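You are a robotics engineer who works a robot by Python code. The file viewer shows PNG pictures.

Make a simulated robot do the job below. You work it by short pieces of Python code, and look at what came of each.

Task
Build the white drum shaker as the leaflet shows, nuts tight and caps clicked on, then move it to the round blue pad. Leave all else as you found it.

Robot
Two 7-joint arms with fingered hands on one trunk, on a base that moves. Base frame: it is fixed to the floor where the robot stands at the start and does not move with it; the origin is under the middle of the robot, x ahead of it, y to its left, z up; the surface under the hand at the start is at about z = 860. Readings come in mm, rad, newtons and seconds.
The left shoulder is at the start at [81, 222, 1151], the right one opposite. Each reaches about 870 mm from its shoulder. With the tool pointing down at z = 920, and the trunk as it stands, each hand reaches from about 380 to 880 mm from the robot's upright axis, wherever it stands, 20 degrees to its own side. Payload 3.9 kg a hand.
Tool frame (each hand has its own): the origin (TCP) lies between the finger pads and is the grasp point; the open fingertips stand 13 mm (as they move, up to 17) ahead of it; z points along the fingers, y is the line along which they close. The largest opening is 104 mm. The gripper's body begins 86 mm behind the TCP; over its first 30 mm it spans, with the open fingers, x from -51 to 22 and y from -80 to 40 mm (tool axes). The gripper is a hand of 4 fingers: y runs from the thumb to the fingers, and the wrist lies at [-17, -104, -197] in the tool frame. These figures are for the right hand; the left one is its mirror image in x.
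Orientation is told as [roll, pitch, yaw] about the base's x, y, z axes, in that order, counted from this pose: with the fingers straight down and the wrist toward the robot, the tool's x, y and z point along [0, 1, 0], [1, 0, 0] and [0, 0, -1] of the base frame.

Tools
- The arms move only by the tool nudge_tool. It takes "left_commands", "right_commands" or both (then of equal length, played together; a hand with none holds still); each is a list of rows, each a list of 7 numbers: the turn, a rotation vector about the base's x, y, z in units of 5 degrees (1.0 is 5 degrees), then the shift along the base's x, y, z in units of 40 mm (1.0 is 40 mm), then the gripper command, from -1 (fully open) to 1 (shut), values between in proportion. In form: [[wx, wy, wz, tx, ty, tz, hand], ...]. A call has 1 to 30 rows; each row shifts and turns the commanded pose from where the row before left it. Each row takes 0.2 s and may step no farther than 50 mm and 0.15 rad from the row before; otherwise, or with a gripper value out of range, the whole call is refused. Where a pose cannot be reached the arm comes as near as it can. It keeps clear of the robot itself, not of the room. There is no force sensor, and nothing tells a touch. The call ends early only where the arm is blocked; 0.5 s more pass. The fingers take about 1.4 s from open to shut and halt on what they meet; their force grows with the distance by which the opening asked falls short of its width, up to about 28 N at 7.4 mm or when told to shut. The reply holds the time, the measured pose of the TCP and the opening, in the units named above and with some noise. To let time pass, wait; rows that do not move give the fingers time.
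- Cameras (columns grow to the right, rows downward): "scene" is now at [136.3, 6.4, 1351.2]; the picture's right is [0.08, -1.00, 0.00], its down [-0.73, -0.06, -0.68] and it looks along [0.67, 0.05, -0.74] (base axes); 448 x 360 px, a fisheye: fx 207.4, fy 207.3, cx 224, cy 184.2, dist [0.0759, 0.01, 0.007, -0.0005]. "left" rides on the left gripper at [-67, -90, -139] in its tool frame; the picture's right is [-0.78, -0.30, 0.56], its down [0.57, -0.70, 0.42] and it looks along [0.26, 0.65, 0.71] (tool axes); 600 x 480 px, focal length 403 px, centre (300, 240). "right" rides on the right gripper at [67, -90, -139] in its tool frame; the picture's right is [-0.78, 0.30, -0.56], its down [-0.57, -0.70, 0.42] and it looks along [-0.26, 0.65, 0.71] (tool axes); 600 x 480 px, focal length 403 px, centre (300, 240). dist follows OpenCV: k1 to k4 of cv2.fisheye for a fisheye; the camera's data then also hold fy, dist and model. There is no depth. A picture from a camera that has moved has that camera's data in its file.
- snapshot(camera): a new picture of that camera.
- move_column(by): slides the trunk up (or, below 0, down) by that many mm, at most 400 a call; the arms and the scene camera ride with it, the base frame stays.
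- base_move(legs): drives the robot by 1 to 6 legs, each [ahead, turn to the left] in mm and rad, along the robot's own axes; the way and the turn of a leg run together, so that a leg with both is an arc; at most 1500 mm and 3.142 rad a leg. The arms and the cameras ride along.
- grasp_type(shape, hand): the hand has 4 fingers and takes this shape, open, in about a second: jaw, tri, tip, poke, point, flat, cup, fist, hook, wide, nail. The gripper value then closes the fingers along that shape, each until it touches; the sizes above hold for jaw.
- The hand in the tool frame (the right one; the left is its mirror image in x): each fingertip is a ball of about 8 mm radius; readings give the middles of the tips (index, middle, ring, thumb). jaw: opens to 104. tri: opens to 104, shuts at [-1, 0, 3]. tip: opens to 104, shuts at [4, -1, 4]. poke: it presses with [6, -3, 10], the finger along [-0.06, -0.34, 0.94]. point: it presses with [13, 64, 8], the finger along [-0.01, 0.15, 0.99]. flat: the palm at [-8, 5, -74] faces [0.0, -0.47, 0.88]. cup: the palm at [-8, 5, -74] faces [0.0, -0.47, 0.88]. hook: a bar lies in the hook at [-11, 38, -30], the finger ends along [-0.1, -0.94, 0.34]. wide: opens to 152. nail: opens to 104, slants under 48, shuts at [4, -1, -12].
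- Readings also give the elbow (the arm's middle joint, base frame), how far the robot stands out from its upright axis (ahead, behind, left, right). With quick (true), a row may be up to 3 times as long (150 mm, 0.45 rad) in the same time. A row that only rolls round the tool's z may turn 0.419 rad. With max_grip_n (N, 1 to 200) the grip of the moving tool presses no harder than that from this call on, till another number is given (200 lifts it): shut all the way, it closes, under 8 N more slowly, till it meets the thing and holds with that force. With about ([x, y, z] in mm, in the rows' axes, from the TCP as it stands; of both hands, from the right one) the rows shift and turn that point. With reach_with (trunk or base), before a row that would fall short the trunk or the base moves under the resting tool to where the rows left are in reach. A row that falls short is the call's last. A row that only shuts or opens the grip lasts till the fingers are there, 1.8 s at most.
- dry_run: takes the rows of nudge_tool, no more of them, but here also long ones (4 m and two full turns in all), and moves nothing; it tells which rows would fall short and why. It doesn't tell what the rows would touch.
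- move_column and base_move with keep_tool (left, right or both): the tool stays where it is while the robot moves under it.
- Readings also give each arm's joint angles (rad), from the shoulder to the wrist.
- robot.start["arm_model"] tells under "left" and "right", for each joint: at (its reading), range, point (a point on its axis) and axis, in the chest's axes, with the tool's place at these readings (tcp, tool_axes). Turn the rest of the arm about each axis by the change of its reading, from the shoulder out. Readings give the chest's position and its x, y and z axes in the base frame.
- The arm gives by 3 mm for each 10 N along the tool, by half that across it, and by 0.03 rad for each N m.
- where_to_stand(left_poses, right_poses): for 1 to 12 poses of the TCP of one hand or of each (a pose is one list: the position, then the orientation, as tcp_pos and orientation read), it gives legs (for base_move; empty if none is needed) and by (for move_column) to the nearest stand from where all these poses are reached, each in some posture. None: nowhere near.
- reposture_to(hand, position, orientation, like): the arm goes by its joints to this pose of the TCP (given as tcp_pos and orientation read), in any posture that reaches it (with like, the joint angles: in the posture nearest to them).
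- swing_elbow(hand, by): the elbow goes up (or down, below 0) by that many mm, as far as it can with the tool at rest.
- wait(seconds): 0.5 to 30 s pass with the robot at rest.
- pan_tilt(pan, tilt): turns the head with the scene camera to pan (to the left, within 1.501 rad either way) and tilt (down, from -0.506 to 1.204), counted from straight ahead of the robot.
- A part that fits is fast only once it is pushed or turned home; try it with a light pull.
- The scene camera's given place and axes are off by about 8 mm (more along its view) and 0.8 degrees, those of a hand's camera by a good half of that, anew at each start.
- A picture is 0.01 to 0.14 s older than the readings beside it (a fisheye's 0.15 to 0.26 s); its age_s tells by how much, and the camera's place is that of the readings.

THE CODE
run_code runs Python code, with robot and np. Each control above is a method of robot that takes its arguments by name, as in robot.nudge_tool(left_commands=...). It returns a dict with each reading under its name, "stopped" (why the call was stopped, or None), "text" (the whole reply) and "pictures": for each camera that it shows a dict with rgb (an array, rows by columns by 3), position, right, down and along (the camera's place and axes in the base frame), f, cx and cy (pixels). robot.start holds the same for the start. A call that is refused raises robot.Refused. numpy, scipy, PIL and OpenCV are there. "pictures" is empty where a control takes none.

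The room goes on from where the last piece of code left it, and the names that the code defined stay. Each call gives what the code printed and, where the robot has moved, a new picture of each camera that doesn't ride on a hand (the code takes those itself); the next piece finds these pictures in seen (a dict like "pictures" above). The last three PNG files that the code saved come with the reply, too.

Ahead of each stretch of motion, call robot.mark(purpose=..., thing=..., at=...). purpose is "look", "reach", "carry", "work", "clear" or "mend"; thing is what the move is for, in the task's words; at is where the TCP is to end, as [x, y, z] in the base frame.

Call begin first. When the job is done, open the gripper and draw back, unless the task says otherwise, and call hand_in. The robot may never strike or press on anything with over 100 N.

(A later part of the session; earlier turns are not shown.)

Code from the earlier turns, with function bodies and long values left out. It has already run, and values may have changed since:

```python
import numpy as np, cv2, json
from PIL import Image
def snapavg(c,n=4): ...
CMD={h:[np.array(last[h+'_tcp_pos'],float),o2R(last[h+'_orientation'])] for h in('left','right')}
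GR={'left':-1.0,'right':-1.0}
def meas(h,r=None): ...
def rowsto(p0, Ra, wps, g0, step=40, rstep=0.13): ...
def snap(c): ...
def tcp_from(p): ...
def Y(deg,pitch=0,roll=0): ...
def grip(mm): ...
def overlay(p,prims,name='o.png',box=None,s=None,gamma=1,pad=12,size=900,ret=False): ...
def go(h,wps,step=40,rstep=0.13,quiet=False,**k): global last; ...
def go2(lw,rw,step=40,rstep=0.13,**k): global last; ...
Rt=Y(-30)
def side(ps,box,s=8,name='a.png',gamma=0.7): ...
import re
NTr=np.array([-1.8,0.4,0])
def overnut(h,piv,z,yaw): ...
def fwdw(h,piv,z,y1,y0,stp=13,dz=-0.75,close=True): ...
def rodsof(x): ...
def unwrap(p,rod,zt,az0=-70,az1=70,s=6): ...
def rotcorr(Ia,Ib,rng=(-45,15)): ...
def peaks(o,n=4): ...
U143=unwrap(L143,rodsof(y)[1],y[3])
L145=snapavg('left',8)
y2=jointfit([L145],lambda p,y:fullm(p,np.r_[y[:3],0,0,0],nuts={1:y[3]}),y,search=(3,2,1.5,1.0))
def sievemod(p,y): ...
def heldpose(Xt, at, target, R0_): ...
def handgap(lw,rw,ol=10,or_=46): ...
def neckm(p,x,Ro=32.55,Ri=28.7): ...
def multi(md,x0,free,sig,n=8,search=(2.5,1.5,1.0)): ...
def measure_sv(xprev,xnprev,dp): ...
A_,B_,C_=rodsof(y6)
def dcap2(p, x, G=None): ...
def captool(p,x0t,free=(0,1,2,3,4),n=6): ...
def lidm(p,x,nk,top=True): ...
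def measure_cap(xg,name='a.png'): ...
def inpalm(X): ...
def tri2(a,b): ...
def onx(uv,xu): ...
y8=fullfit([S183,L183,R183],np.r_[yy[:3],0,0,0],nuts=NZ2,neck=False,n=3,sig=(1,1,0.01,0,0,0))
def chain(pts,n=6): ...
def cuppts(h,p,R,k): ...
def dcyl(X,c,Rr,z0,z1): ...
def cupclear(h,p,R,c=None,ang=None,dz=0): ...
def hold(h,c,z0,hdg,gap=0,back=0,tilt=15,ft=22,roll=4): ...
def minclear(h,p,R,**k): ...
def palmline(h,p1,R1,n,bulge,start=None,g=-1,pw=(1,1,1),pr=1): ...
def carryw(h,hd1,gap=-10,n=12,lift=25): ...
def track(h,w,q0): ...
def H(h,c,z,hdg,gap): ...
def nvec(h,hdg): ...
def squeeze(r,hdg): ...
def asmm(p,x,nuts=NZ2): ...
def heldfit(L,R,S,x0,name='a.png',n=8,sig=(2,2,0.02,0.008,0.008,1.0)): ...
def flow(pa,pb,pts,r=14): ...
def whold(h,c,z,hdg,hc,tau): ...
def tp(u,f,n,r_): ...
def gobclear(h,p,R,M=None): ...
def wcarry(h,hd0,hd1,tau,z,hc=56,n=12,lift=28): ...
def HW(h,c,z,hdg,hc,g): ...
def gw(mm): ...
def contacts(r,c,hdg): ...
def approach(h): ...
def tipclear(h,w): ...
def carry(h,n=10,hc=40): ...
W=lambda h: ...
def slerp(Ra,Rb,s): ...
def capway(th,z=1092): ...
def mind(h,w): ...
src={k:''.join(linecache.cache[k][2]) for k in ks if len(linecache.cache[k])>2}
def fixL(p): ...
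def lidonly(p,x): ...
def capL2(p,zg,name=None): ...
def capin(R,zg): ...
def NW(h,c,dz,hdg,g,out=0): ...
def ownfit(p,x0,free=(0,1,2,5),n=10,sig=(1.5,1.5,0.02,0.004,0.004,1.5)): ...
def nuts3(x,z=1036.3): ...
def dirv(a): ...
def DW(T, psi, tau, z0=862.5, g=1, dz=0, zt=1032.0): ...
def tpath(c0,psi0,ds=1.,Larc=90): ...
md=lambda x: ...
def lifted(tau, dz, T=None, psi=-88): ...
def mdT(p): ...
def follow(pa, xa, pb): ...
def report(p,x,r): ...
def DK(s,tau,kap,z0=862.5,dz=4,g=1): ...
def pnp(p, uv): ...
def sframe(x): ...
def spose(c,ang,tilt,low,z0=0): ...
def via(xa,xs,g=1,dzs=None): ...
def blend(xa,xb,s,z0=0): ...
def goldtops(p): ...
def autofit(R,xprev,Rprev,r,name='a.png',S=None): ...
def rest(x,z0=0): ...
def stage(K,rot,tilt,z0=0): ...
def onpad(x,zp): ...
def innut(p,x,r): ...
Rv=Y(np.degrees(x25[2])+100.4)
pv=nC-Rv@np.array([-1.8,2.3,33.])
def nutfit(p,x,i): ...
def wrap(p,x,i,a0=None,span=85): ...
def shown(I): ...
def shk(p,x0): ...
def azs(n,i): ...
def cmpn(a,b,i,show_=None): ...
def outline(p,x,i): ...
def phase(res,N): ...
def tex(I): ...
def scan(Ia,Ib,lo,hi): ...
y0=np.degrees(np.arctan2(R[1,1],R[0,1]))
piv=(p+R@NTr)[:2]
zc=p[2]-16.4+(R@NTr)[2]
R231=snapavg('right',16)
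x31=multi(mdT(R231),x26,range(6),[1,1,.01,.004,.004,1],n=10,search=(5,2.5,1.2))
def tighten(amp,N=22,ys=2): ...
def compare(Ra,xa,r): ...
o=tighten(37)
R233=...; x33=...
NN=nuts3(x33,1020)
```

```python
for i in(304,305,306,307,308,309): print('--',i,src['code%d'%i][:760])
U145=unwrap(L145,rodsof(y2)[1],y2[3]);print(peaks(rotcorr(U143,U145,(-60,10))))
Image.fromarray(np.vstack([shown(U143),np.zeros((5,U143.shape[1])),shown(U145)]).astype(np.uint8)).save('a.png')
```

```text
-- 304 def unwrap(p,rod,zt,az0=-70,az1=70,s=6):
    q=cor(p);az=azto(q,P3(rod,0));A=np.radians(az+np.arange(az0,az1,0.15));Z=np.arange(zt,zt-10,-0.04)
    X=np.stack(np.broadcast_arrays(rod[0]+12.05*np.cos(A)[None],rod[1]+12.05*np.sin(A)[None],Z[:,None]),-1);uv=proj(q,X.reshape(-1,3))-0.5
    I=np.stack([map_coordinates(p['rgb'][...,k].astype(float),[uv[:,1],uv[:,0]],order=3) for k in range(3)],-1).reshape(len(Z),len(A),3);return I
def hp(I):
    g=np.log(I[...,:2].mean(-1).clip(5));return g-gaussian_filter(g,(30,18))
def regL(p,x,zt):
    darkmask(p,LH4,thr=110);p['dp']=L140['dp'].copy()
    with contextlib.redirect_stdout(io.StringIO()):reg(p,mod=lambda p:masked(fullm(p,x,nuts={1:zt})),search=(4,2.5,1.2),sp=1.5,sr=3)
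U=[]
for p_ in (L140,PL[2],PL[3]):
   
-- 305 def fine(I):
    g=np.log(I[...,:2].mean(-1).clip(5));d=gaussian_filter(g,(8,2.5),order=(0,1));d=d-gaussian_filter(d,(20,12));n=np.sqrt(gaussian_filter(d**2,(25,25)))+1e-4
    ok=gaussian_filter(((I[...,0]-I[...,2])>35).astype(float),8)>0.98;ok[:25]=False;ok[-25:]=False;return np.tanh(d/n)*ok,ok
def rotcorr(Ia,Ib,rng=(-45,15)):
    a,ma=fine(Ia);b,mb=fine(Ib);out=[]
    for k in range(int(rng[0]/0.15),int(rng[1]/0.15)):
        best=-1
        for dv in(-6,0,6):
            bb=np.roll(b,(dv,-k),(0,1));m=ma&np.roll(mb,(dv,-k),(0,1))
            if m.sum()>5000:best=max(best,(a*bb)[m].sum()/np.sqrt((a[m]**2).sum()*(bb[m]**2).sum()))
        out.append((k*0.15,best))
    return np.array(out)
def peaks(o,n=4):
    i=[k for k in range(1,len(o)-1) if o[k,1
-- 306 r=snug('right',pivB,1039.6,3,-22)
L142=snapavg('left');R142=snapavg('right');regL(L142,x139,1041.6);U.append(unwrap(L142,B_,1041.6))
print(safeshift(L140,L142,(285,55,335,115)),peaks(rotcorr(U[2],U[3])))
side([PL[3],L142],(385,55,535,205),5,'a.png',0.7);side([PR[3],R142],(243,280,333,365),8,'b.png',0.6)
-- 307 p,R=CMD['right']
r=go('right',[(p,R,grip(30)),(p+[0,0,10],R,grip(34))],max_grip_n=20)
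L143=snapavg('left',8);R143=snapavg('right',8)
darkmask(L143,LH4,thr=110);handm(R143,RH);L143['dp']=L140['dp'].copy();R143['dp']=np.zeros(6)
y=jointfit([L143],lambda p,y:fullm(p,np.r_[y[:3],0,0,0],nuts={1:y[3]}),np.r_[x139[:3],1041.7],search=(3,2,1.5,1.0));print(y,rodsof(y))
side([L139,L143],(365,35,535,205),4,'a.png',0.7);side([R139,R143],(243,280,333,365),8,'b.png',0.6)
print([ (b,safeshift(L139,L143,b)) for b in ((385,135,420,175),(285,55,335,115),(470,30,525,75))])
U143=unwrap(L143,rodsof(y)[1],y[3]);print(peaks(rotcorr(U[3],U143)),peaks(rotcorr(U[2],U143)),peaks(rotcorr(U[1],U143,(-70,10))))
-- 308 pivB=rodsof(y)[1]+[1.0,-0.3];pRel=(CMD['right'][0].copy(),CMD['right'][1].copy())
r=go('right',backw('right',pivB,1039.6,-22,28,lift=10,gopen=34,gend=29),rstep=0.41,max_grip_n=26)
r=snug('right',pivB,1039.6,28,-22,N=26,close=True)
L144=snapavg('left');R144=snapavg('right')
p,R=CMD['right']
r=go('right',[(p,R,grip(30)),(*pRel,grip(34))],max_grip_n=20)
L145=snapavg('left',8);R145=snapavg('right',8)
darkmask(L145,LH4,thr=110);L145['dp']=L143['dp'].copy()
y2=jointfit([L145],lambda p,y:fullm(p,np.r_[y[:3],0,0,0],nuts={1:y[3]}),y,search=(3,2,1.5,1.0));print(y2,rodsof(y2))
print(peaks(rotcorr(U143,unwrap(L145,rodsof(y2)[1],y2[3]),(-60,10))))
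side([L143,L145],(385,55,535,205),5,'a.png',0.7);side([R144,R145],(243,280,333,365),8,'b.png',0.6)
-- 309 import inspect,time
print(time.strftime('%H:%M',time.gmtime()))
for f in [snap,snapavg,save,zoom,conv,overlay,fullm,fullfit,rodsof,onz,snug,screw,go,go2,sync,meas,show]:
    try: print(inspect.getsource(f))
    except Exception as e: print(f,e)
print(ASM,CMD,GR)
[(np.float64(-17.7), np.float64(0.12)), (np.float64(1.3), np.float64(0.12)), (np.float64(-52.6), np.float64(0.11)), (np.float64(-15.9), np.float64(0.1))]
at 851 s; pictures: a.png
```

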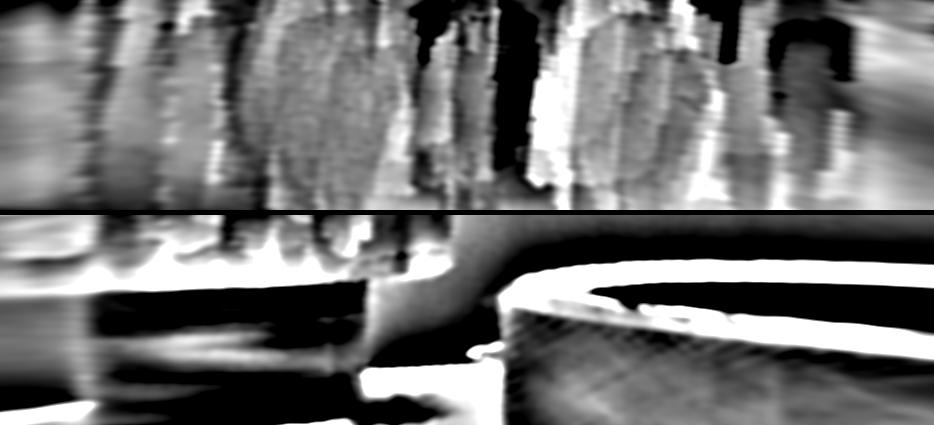

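```python
o=tighten(28,N=200,ys=0)
if o: r,R234=o;R235,x35=compare(R233,x33,r)
```

```text
right pos [ 401.8 -232.8 1049.7] ori [0.006, -0.003, -1.102] open 14.3 err [ 0.288  1.377 -0.408] rerr 0.010
[[8.1, 10.9, 3.5], [-11.4, 18.0, 4.2], [-30.1, -5.2, -64.3], [-0.8, -15.9, 1.7]]
right pos [ 399.6 -234.1 1065.8] ori [0.003, 0.001, -0.62] open 37.1 err [-1.2   -0.461 -0.708] rerr 0.003
[(7337, [443.839, -194.048, -2.407, -0.001, -0.006, 13.172]), (7331, [443.843, -194.083, -2.406, -0.001, -0.005, 13.167]), (7285, [444.213, -193.748, -2.405, -0.003, -0.009, 12.984])]
foot [ 443.8 -194. ] dz 13.2 ang -137.9 tilt 0.3 toward -105 low edge 12.7 high edge 13.6
 nut foot in tool [-3.9 -0.6 33.8] axis in tool [-0.004  0.001 -1.   ] tips from it [[12.9, 25.8, -30.2], [-6.7, 26.2, -29.6], [3.7, -25.7, -32.2]]
 give [-0.4 -0.1  0.2] [-1.2 -0.5 -0.7] rot [ 0.2 -0.  -0.1]
C [[(44.4, 0.39), (-3.0, 0.38), (-35.7, 0.31), (28.8, 0.28)], [(44.4, 0.42), (-3.3, 0.33), (-36.0, 0.3), (-19.2, 0.28)]]
A [[(0.0, 0.69), (-31.8, 0.18), (-56.1, 0.18), (13.8, 0.17)], [(-0.3, 0.67), (13.2, 0.21), (49.5, 0.2), (-30.3, 0.19)]]
B [[(-0.6, 0.55), (-4.8, 0.54), (-41.1, 0.16), (31.2, 0.15)], [(-4.2, 0.7), (9.6, 0.14), (32.4, 0.13), (-37.5, 0.12)]]
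phase -1.7821752564245423 0.05155973179820996
at 856 s; pictures: scene, a.png, b.png
```

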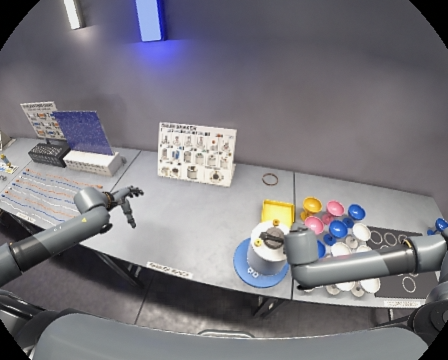

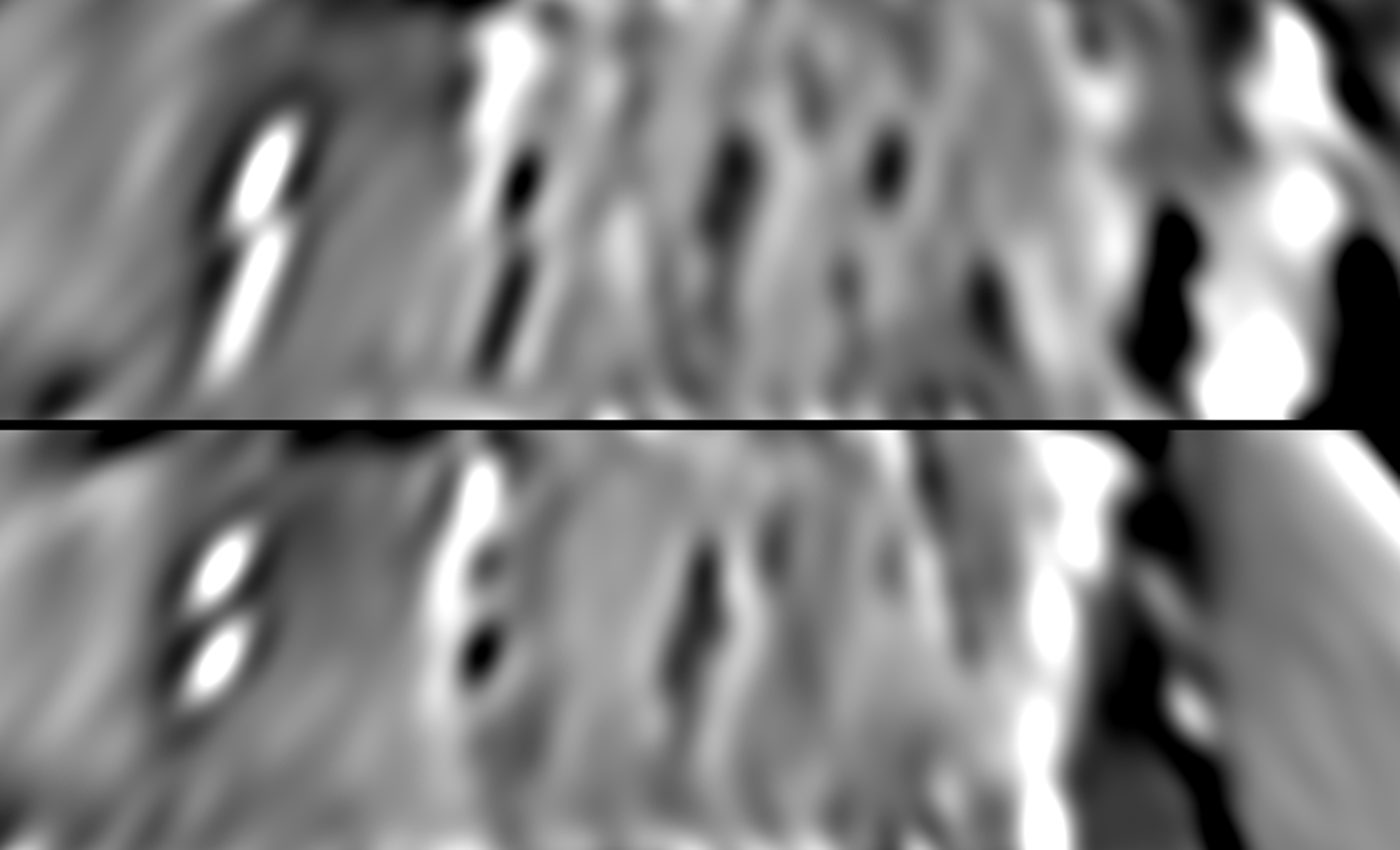

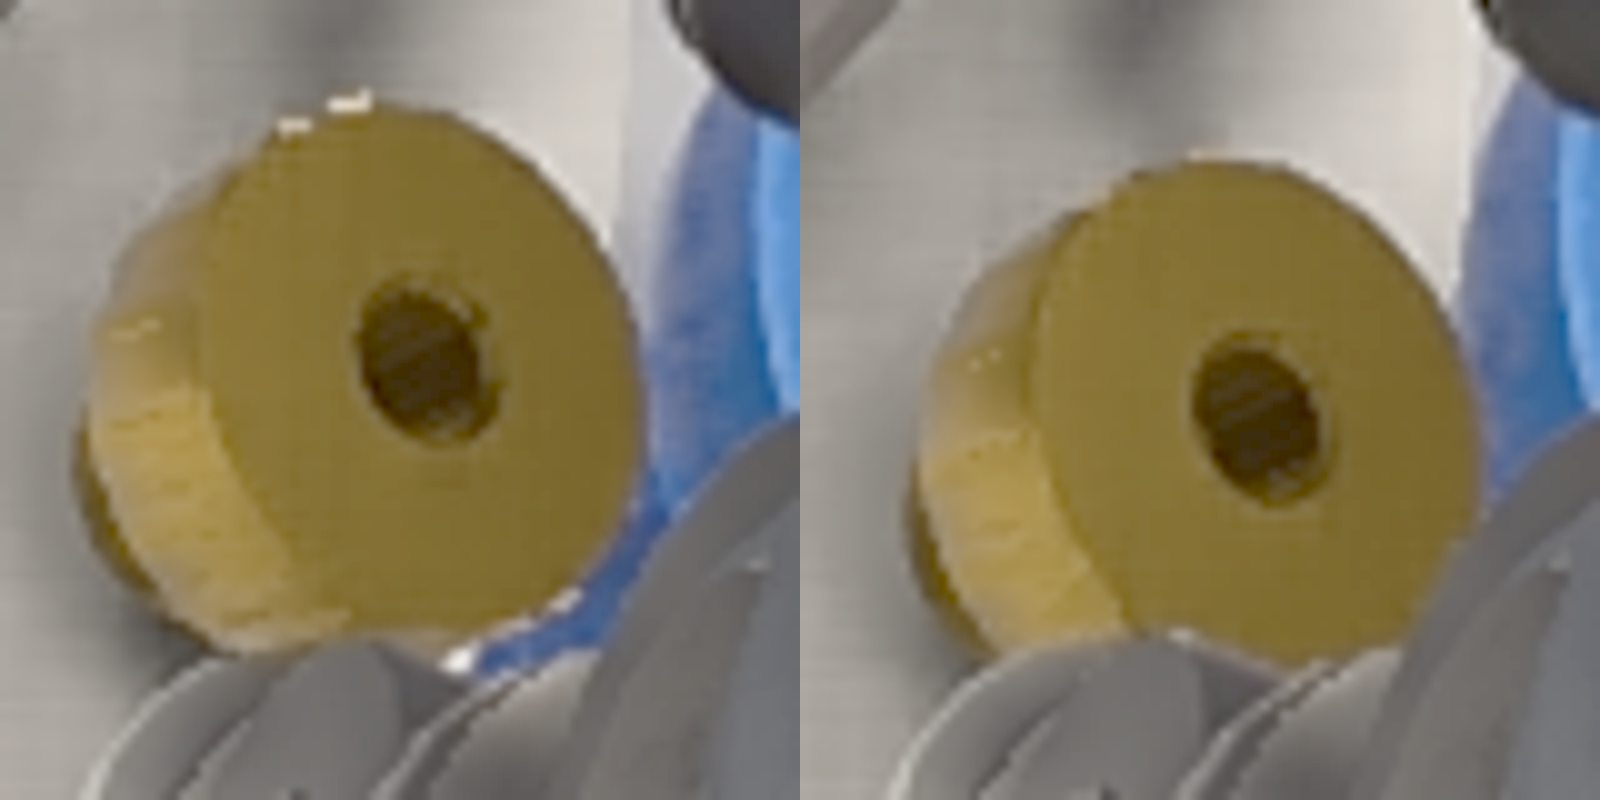

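```python
NN=nuts3(np.r_[x35[:2]+157*x35[3:5]*0.5,x35[2],0,0,12.8],1020);aS=np.degrees(x35[2]);zh=pv[2]
yB=(aS+240+90+180+180)%360-180+20;print(NN.round(1),yB)
pB,RB_=overnut('right',NN[2,:2],zh,yB);p,R=CMD['right']
w=[(p+(pB-p)*s+[0,0,z],slerp(R,RB_,u),grip(36)) for s,u,z in((0.02,.1,10),(.12,.22,18),(.3,.34,21),(.5,.46,21),(.7,.58,21),(.87,.7,18),(.97,.81,12),(1,.91,5),(1,1,0))]
t=go2([],w,dry=True,rstep=0.148).split('\n')[0];print(t)
if t.startswith('every'):
    robot.mark(purpose='reach',thing='nut of the white drum shaker',at=(pB-[0,0,16.4]).round().tolist())
    r=go('right',w,rstep=0.148)
    R236=snapavg('right',8);R236['dp']=np.zeros(6)
    x36=multi(mdT(R236),x35,(0,1,2,5),[1.5,1.5,.015,0,0,1],n=12,search=(6,3,1.2)) if 0 else multi(mdT(R236),np.r_[x35[:2]+157*x35[3:5]*0.5,x35[2],0,0,12.8],(0,1,2,5),[1.5,1.5,.015,0,0,1],n=12,search=(6,3,1.2))
    t,Q=tcp_from(R236);nb=Q.T@(nutfit(R236,x36,2)-t);print(x36.round(2),np.degrees(x36[2]),'nut top in tool',nb.round(1))
    overlay(R236,mdT(R236)(x36),'a.png',box=(100,100,600,480),s=2,gamma=0.7)
```

```text
[[ 397.7 -236.1 1032.8]
 [ 502.7 -213.5 1032.8]
 [ 430.7 -133.9 1032.8]] 32.111968850712856
every row is in reach
right pos [ 428.8 -132.6 1065.8] ori [0.002, -0.001, 0.56] open 37.0 err [-0.62  -0.045 -0.708] rerr 0.002
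[(4508, [443.658, -196.743, -2.416, 0.0, 0.0, 13.429]), (4503, [443.663, -196.878, -2.416, 0.0, 0.0, 13.382]), (4501, [443.668, -196.885, -2.416, 0.0, 0.0, 13.381])]
[ 443.66 -196.74   -2.42    0.      0.     13.43] -138.45204989199647 nut top in tool [-2.6  0.  12.6]
a.png (100, 100, 600, 480) 2
at 858 s; pictures: scene, a.png
```

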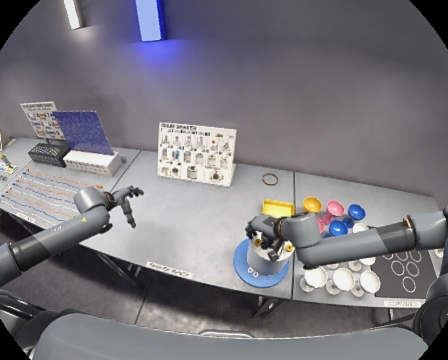

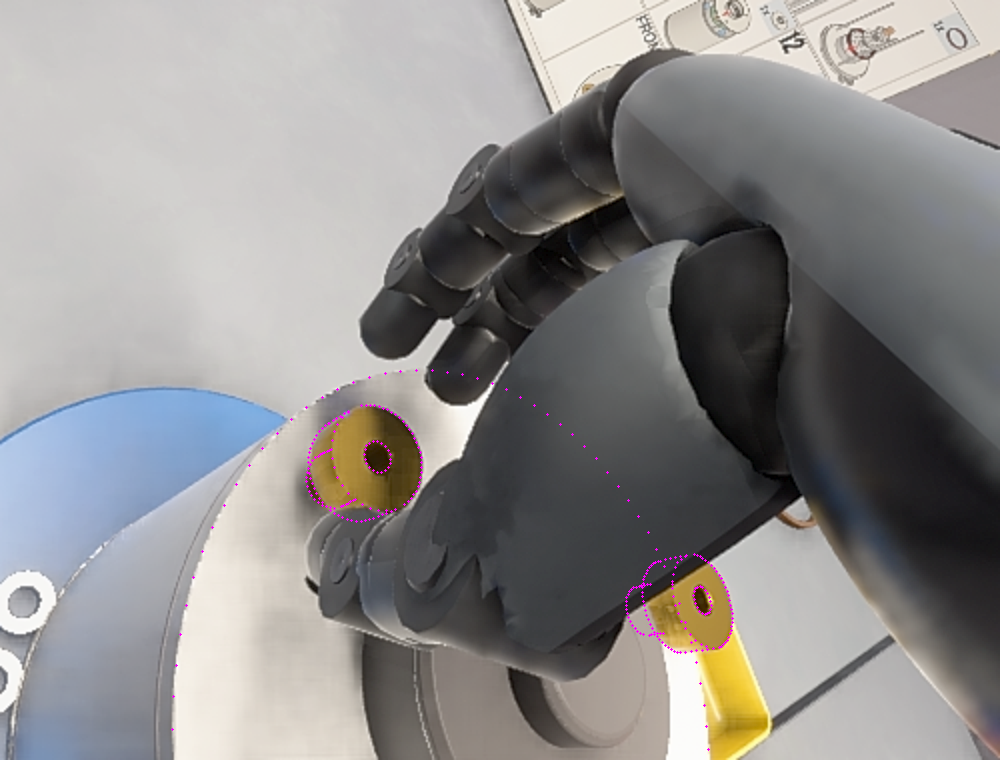

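```python
import inspect
print(CMD, GR)
print(zc, NTr, pB, yB, x36)
from PIL import Image
r=robot.snapshot(camera='right')
print(r['text'][:1500])
Image.fromarray(r['pictures']['right']['rgb']).resize((1200,960),Image.LANCZOS).save('r_now.png')
s=robot.snapshot(camera='scene')
Image.fromarray(s['pictures']['scene']['rgb']).resize((1344,1080),Image.LANCZOS).save('s_now.png')
```

```text
{'left': [array([ 581.721,  288.505, 1077.987]), array([[-0.033,  0.999,  0.01 ],
       [ 0.956,  0.035, -0.292],
       [-0.292, -0.   , -0.956]])], 'right': [array([ 429.42 , -132.555, 1066.508]), array([[-0.532,  0.847,  0.   ],
       [ 0.847,  0.532,  0.   ],
       [ 0.   ,  0.   , -1.   ]])]} {'left': -0.6842105263157894, 'right': 0.3076923076923077}
1050.1083968871617 [-1.8  0.4  0. ] [ 429.42  -132.555 1066.508] 32.111968850712856 [ 443.658 -196.743   -2.416    0.       0.      13.429]
taken
at 858 s; pictures: r_now.png, s_now.png
```

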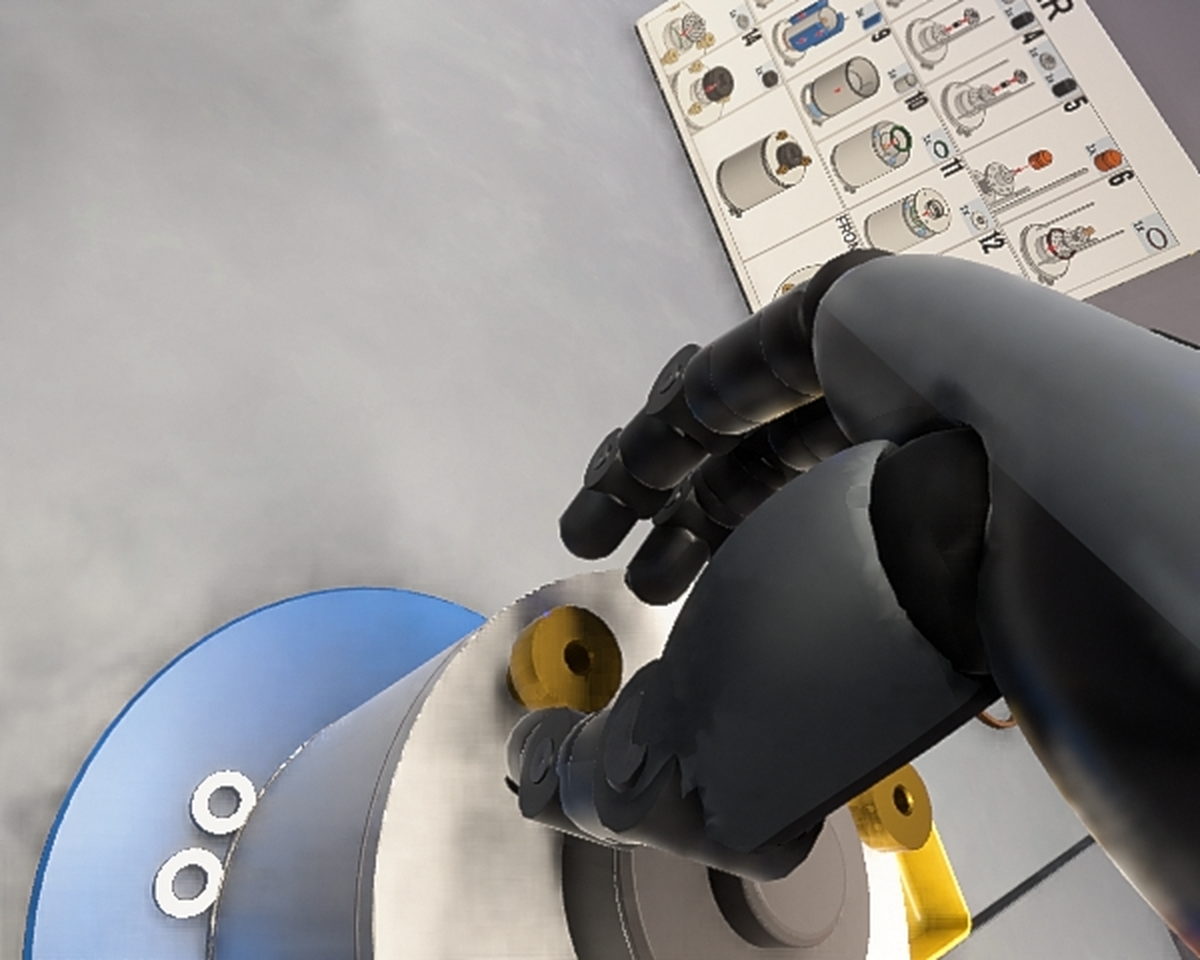

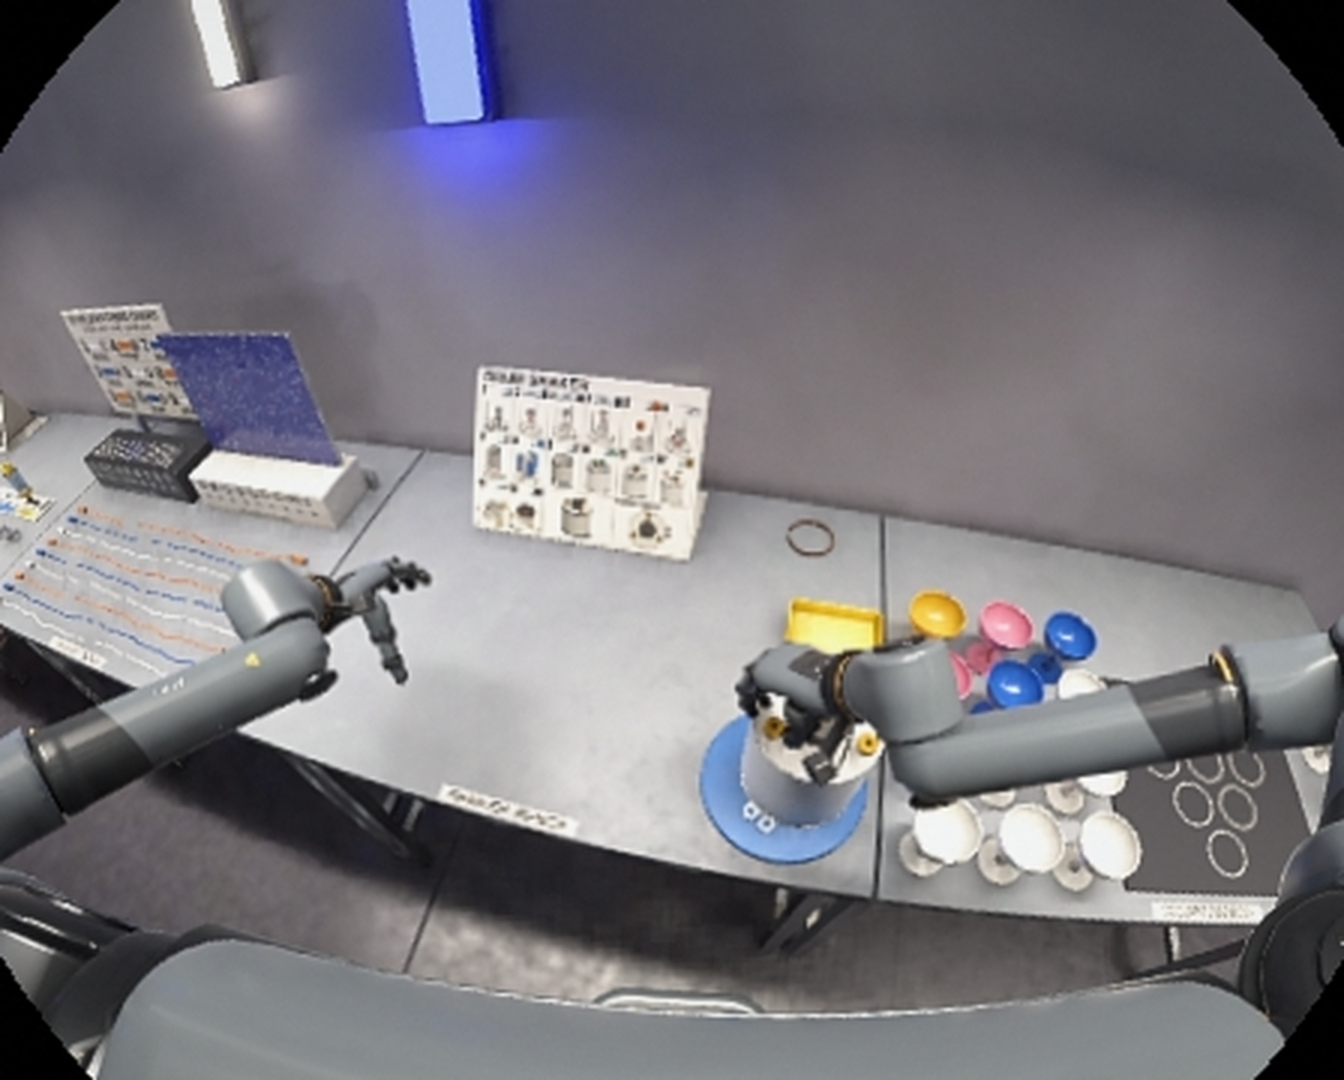

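```python
piv=(CMD['right'][0]+CMD['right'][1]@np.array([-2.6,0,0]))[:2]
zB=zc+0.4
print(piv)
robot.mark(purpose='work',thing='nut (tighten)',at=[float(v) for v in overnut('right',piv,zB,yB-28)[0]])
r=go('right',[(*overnut('right',piv,zB+7,yB),grip(33)),(*overnut('right',piv,zB,yB),grip(31)),(*overnut('right',piv,zB,yB),1)],max_grip_n=200)
RB0=snap('right')
Image.fromarray(RB0['rgb']).resize((1200,960),Image.LANCZOS).save('rB0.png')
```

```text
[ 430.802 -134.758]
right pos [ 428.6 -131.7 1051.4] ori [0.003, -0.001, 0.559] open 16.0 err [-0.907  1.746  0.892] rerr 0.003
at 861 s; pictures: scene, rB0.png
```

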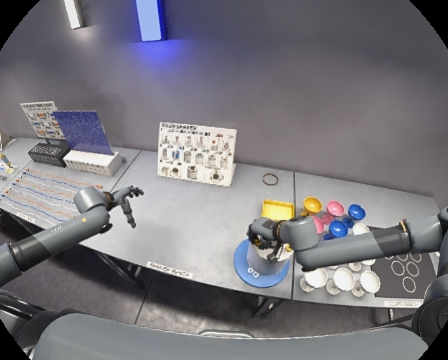

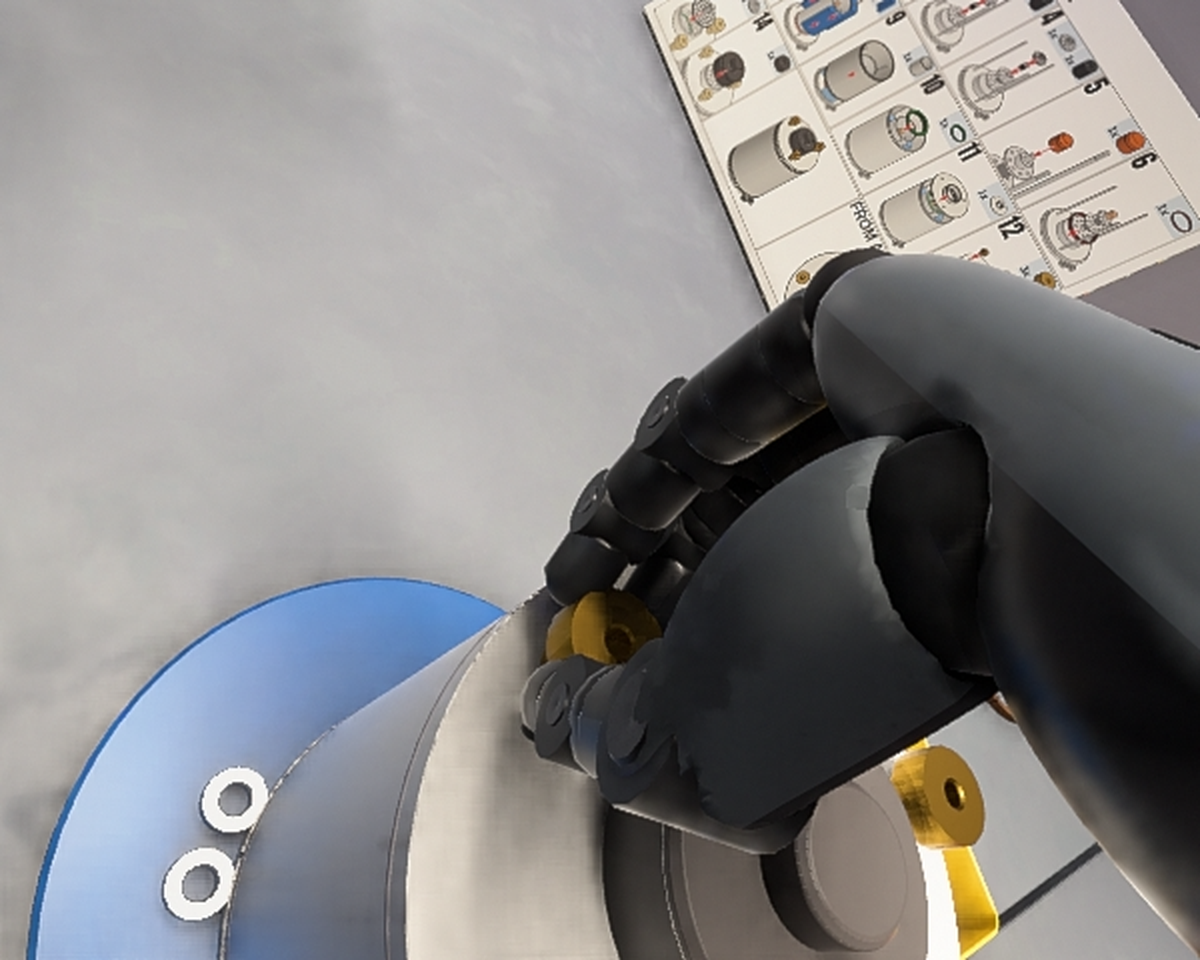

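```python
r=go('right',fwdw('right',piv,zB,yB,yB-24,stp=5.5,dz=0,close=False),max_grip_n=200)
RB1=snap('right')
Image.fromarray(RB1['rgb']).resize((1200,960),Image.LANCZOS).save('rB1.png')
xB1=multi(mdT(RB1),x36,(0,1,2),[1,1,.02,0,0,0],n=5)
print(x36,xB1)
```

```text
right pos [ 429.1 -129.5 1051.3] ori [0.005, -0.005, 0.148] open 14.7 err [-1.052  3.532  0.792] rerr 0.010
[(2369, [442.699, -197.036, -2.429, 0.0, 0.0, 13.429]), (2368, [442.781, -197.0, -2.429, 0.0, 0.0, 13.429]), (2344, [442.908, -196.863, -2.43, 0.0, 0.0, 13.429])]
[ 443.658 -196.743   -2.416    0.       0.      13.429] [ 442.699 -197.036   -2.429    0.       0.      13.429]
at 862 s; pictures: scene, rB1.png
```

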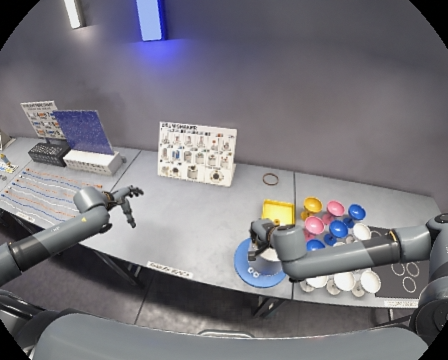

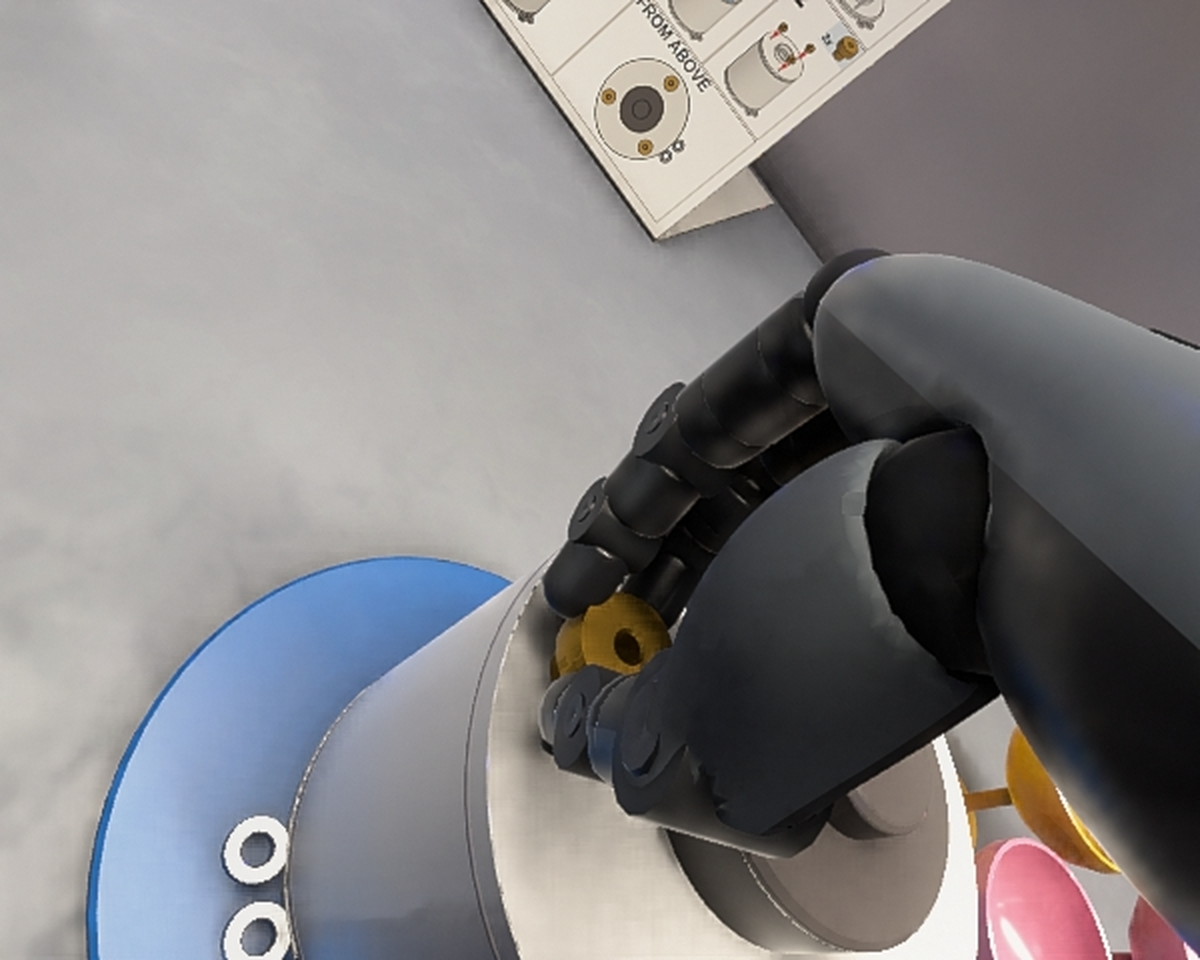

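```python
y_=yB-24
nA=nuts3(xB1,1041.4)[1]; print(nA)
pA,RA=overnut('right',nA[:2],1067.0,82)
p0,R0=CMD['right']
w=[(p0,R0,grip(34)),
   (p0+[0,0,14],R0,grip(36)),
   (np.array([p0[0]+3,p0[1]-3,1087]),Y(y_+10),grip(36)),
   (np.array([pA[0]-3,pA[1]+3,1087]),Y(76),grip(36)),
   (pA,RA,grip(36))]
rows,_,_,_=rowsto(*CMD['right'],w,GR['right'],40,0.13)
print(len(rows)); print(robot.dry_run(right_commands=rows)['text'][:600])
```

```text
[ 501.258 -217.403 1054.829]
13
every row is in reach
right fingertips at the last pose, as now bent (base frame): [[492.0, -207.0, 1064.0], [512.0, -202.0, 1063.0], [528.0, -226.0, 1131.0], [499.0, -235.0, 1066.0]]
at 862 s; pictures: scene
```

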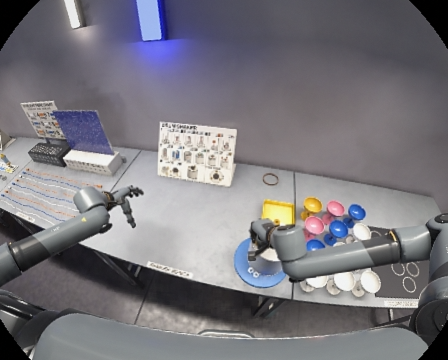

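```python
robot.mark(purpose='reach',thing='nut (last one to check)',at=[float(v) for v in pA])
r=go('right',w,max_grip_n=200)
RA0=snap('right')
Image.fromarray(RA0['rgb']).resize((1200,960),Image.LANCZOS).save('rA0.png')
xA0=multi(mdT(RA0),xB1,(0,1,2),[1,1,.02,0,0,0],n=5)
print(nuts3(xA0,1041.4))
y=nutfit(RA0,xA0,1); print(y)
pm,Rm=meas('right',r); print(pm, Rm.T@(y[:3]-pm), CMD['right'][0])
```

```text
right pos [ 497.8 -216.5 1068. ] ori [0.0, -0.002, 1.428] open 36.1 err [-1.62   1.049  1.   ] rerr 0.004
[(7050, [443.71, -197.019, -2.415, 0.0, 0.0, 13.429]), (7020, [443.683, -196.999, -2.415, 0.0, 0.0, 13.429]), (7017, [443.678, -196.998, -2.415, 0.0, 0.0, 13.429])]
[[ 397.377 -238.216 1054.829]
 [ 502.555 -216.546 1054.829]
 [ 431.199 -136.294 1054.829]]
[ 502.471 -216.386 1054.829]
[ 497.8 -216.5 1068. ] [-4.607  0.751 13.172] [ 499.42  -217.549 1067.   ]
at 867 s; pictures: scene, rA0.png
```

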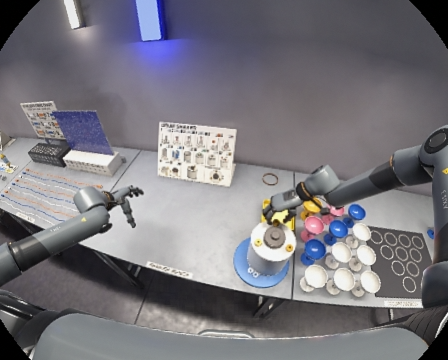

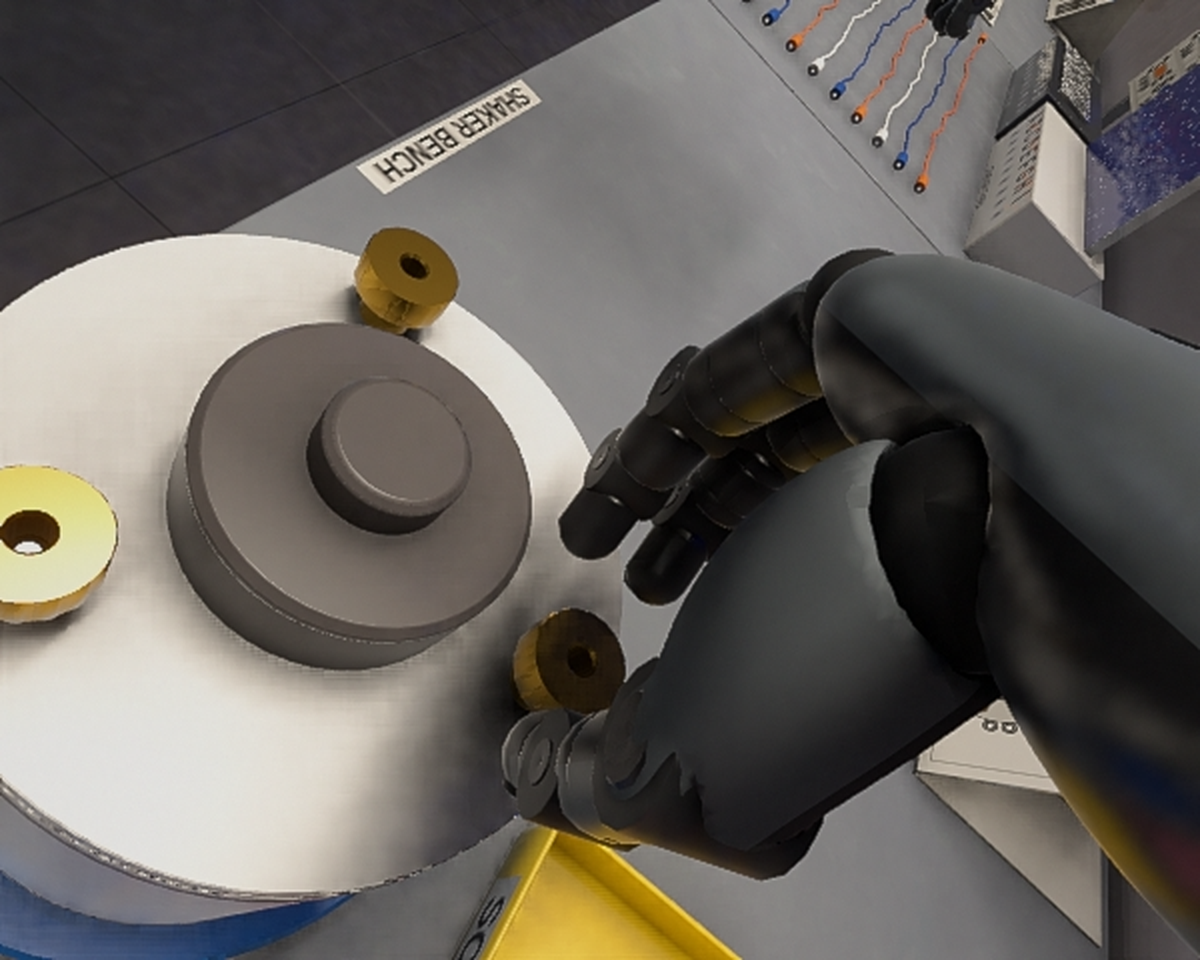

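```python
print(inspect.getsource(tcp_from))
try:
    pt,Rt=tcp_from(RA0,'right')
except Exception as e:
    print(e); pt,Rt=tcp_from('right',RA0)
print(pt,Rt.T@(y[:3]-pt))
```

```text
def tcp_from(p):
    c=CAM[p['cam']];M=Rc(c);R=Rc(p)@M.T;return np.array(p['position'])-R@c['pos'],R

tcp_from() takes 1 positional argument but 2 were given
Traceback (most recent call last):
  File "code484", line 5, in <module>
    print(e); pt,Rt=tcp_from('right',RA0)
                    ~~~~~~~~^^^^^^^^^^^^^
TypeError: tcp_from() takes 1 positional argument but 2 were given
at 867 s; pictures: none, as the robot has not moved
```

```python
pt,Rt=tcp_from(RA0)
print(pt,Rt.T@(y[:3]-pt))
```

```text
[ 498.7   -216.239 1068.008] [-3.754  0.352 13.179]
at 867 s; pictures: none, as the robot has not moved
```

```python
pivA=(CMD['right'][0]+CMD['right'][1]@np.array([-3.4,0.3,0]))[:2]
zA=1050.4; yA=82
robot.mark(purpose='work',thing='nut (tighten)',at=[float(v) for v in overnut('right',pivA,zA,yA-24)[0]])
r=go('right',[(*overnut('right',pivA,zA+7,yA),grip(33)),(*overnut('right',pivA,zA,yA),grip(31)),(*overnut('right',pivA,zA,yA),1)]+fwdw('right',pivA,zA,yA,yA-24,stp=5.5,dz=0,close=False),max_grip_n=200)
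RA1=snap('right')
Image.fromarray(RA1['rgb']).resize((1200,960),Image.LANCZOS).save('rA1.png')
xA1=multi(mdT(RA1),xA0,(0,1,2),[1,1,.02,0,0,0],n=5)
print(xA0,xA1)
```

```text
right pos [ 498.1 -213.6 1050.2] ori [0.005, 0.002, 1.018] open 12.5 err [-2.99  3.51 -0.2 ] rerr 0.008
[(4933, [445.004, -197.37, -2.412, 0.0, 0.0, 13.429]), (4743, [445.087, -197.29, -2.42, 0.0, 0.0, 13.429]), (4738, [445.06, -197.269, -2.419, 0.0, 0.0, 13.429])]
[ 443.71  -197.019   -2.415    0.       0.      13.429] [ 445.004 -197.37    -2.412    0.       0.      13.429]
at 870 s; pictures: scene, rA1.png
```

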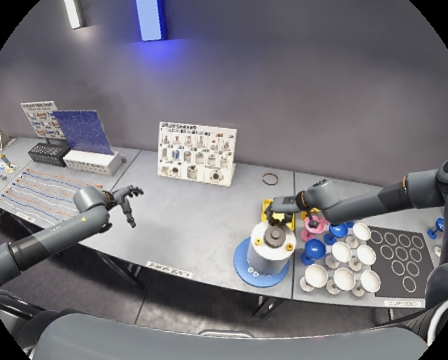

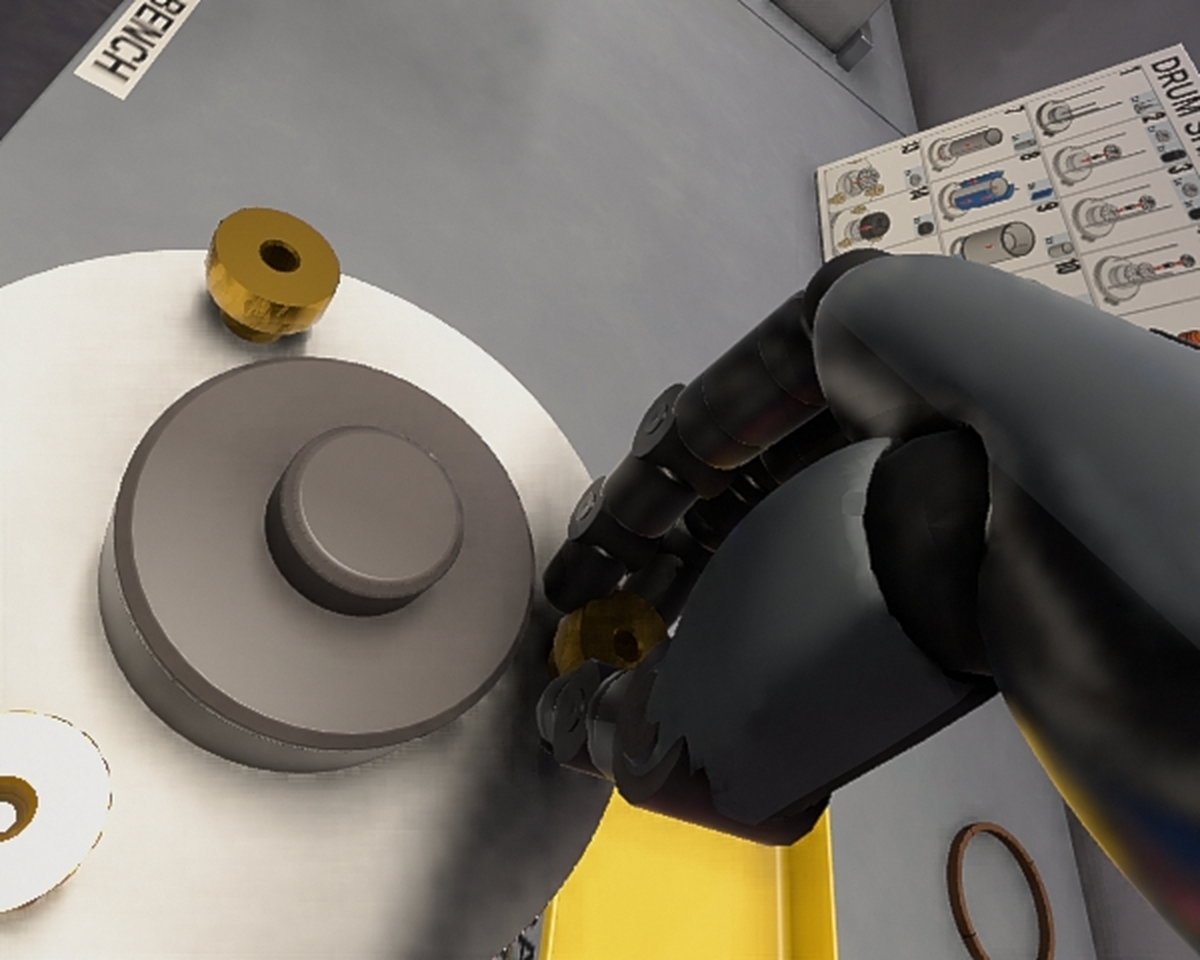

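```python
p0,R0=CMD['right']
pE=np.array([505.,-265.,1190.])
w=[(p0,R0,grip(34)),(p0+[0,0,16],R0,grip(36)),(p0+[2,-4,55],R0,grip(50)),(pE,Y(48),-1),(pE,Y(48),-1)]
rows,_,_,_=rowsto(*CMD['right'],w,GR['right'],40,0.13)
t=robot.dry_run(right_commands=rows)['text'];print(len(rows),t[:300])
if t.startswith('every row is in reach'):
    robot.mark(purpose='clear',thing='white drum shaker',at=[float(v) for v in pE])
    r=go('right',w,max_grip_n=200)
    RE=snap('right');SE=snap('scene');LE=snap('left')
    Image.fromarray(RE['rgb']).resize((1200,960),Image.LANCZOS).save('rE.png')
    Image.fromarray(SE['rgb']).resize((1344,1080),Image.LANCZOS).save('sE.png')
    Image.fromarray(LE['rgb']).resize((1200,960),Image.LANCZOS).save('lE.png')
```

```text
7 every row is in reach
right fingertips at the last pose, as now bent (base frame): [[505.0, -252.0, 1187.0], [525.0, -259.0, 1186.0], [523.0, -289.0, 1254.0], [496.0, -279.0, 1188.0]]
right pos [ 505.5 -263.9 1189.6] ori [-0.001, 0.0, 0.833] open 101.8 err [ 0.5  1.1 -0.4] rerr 0.005
at 872 s; pictures: scene, rE.png, sE.png, lE.png
```

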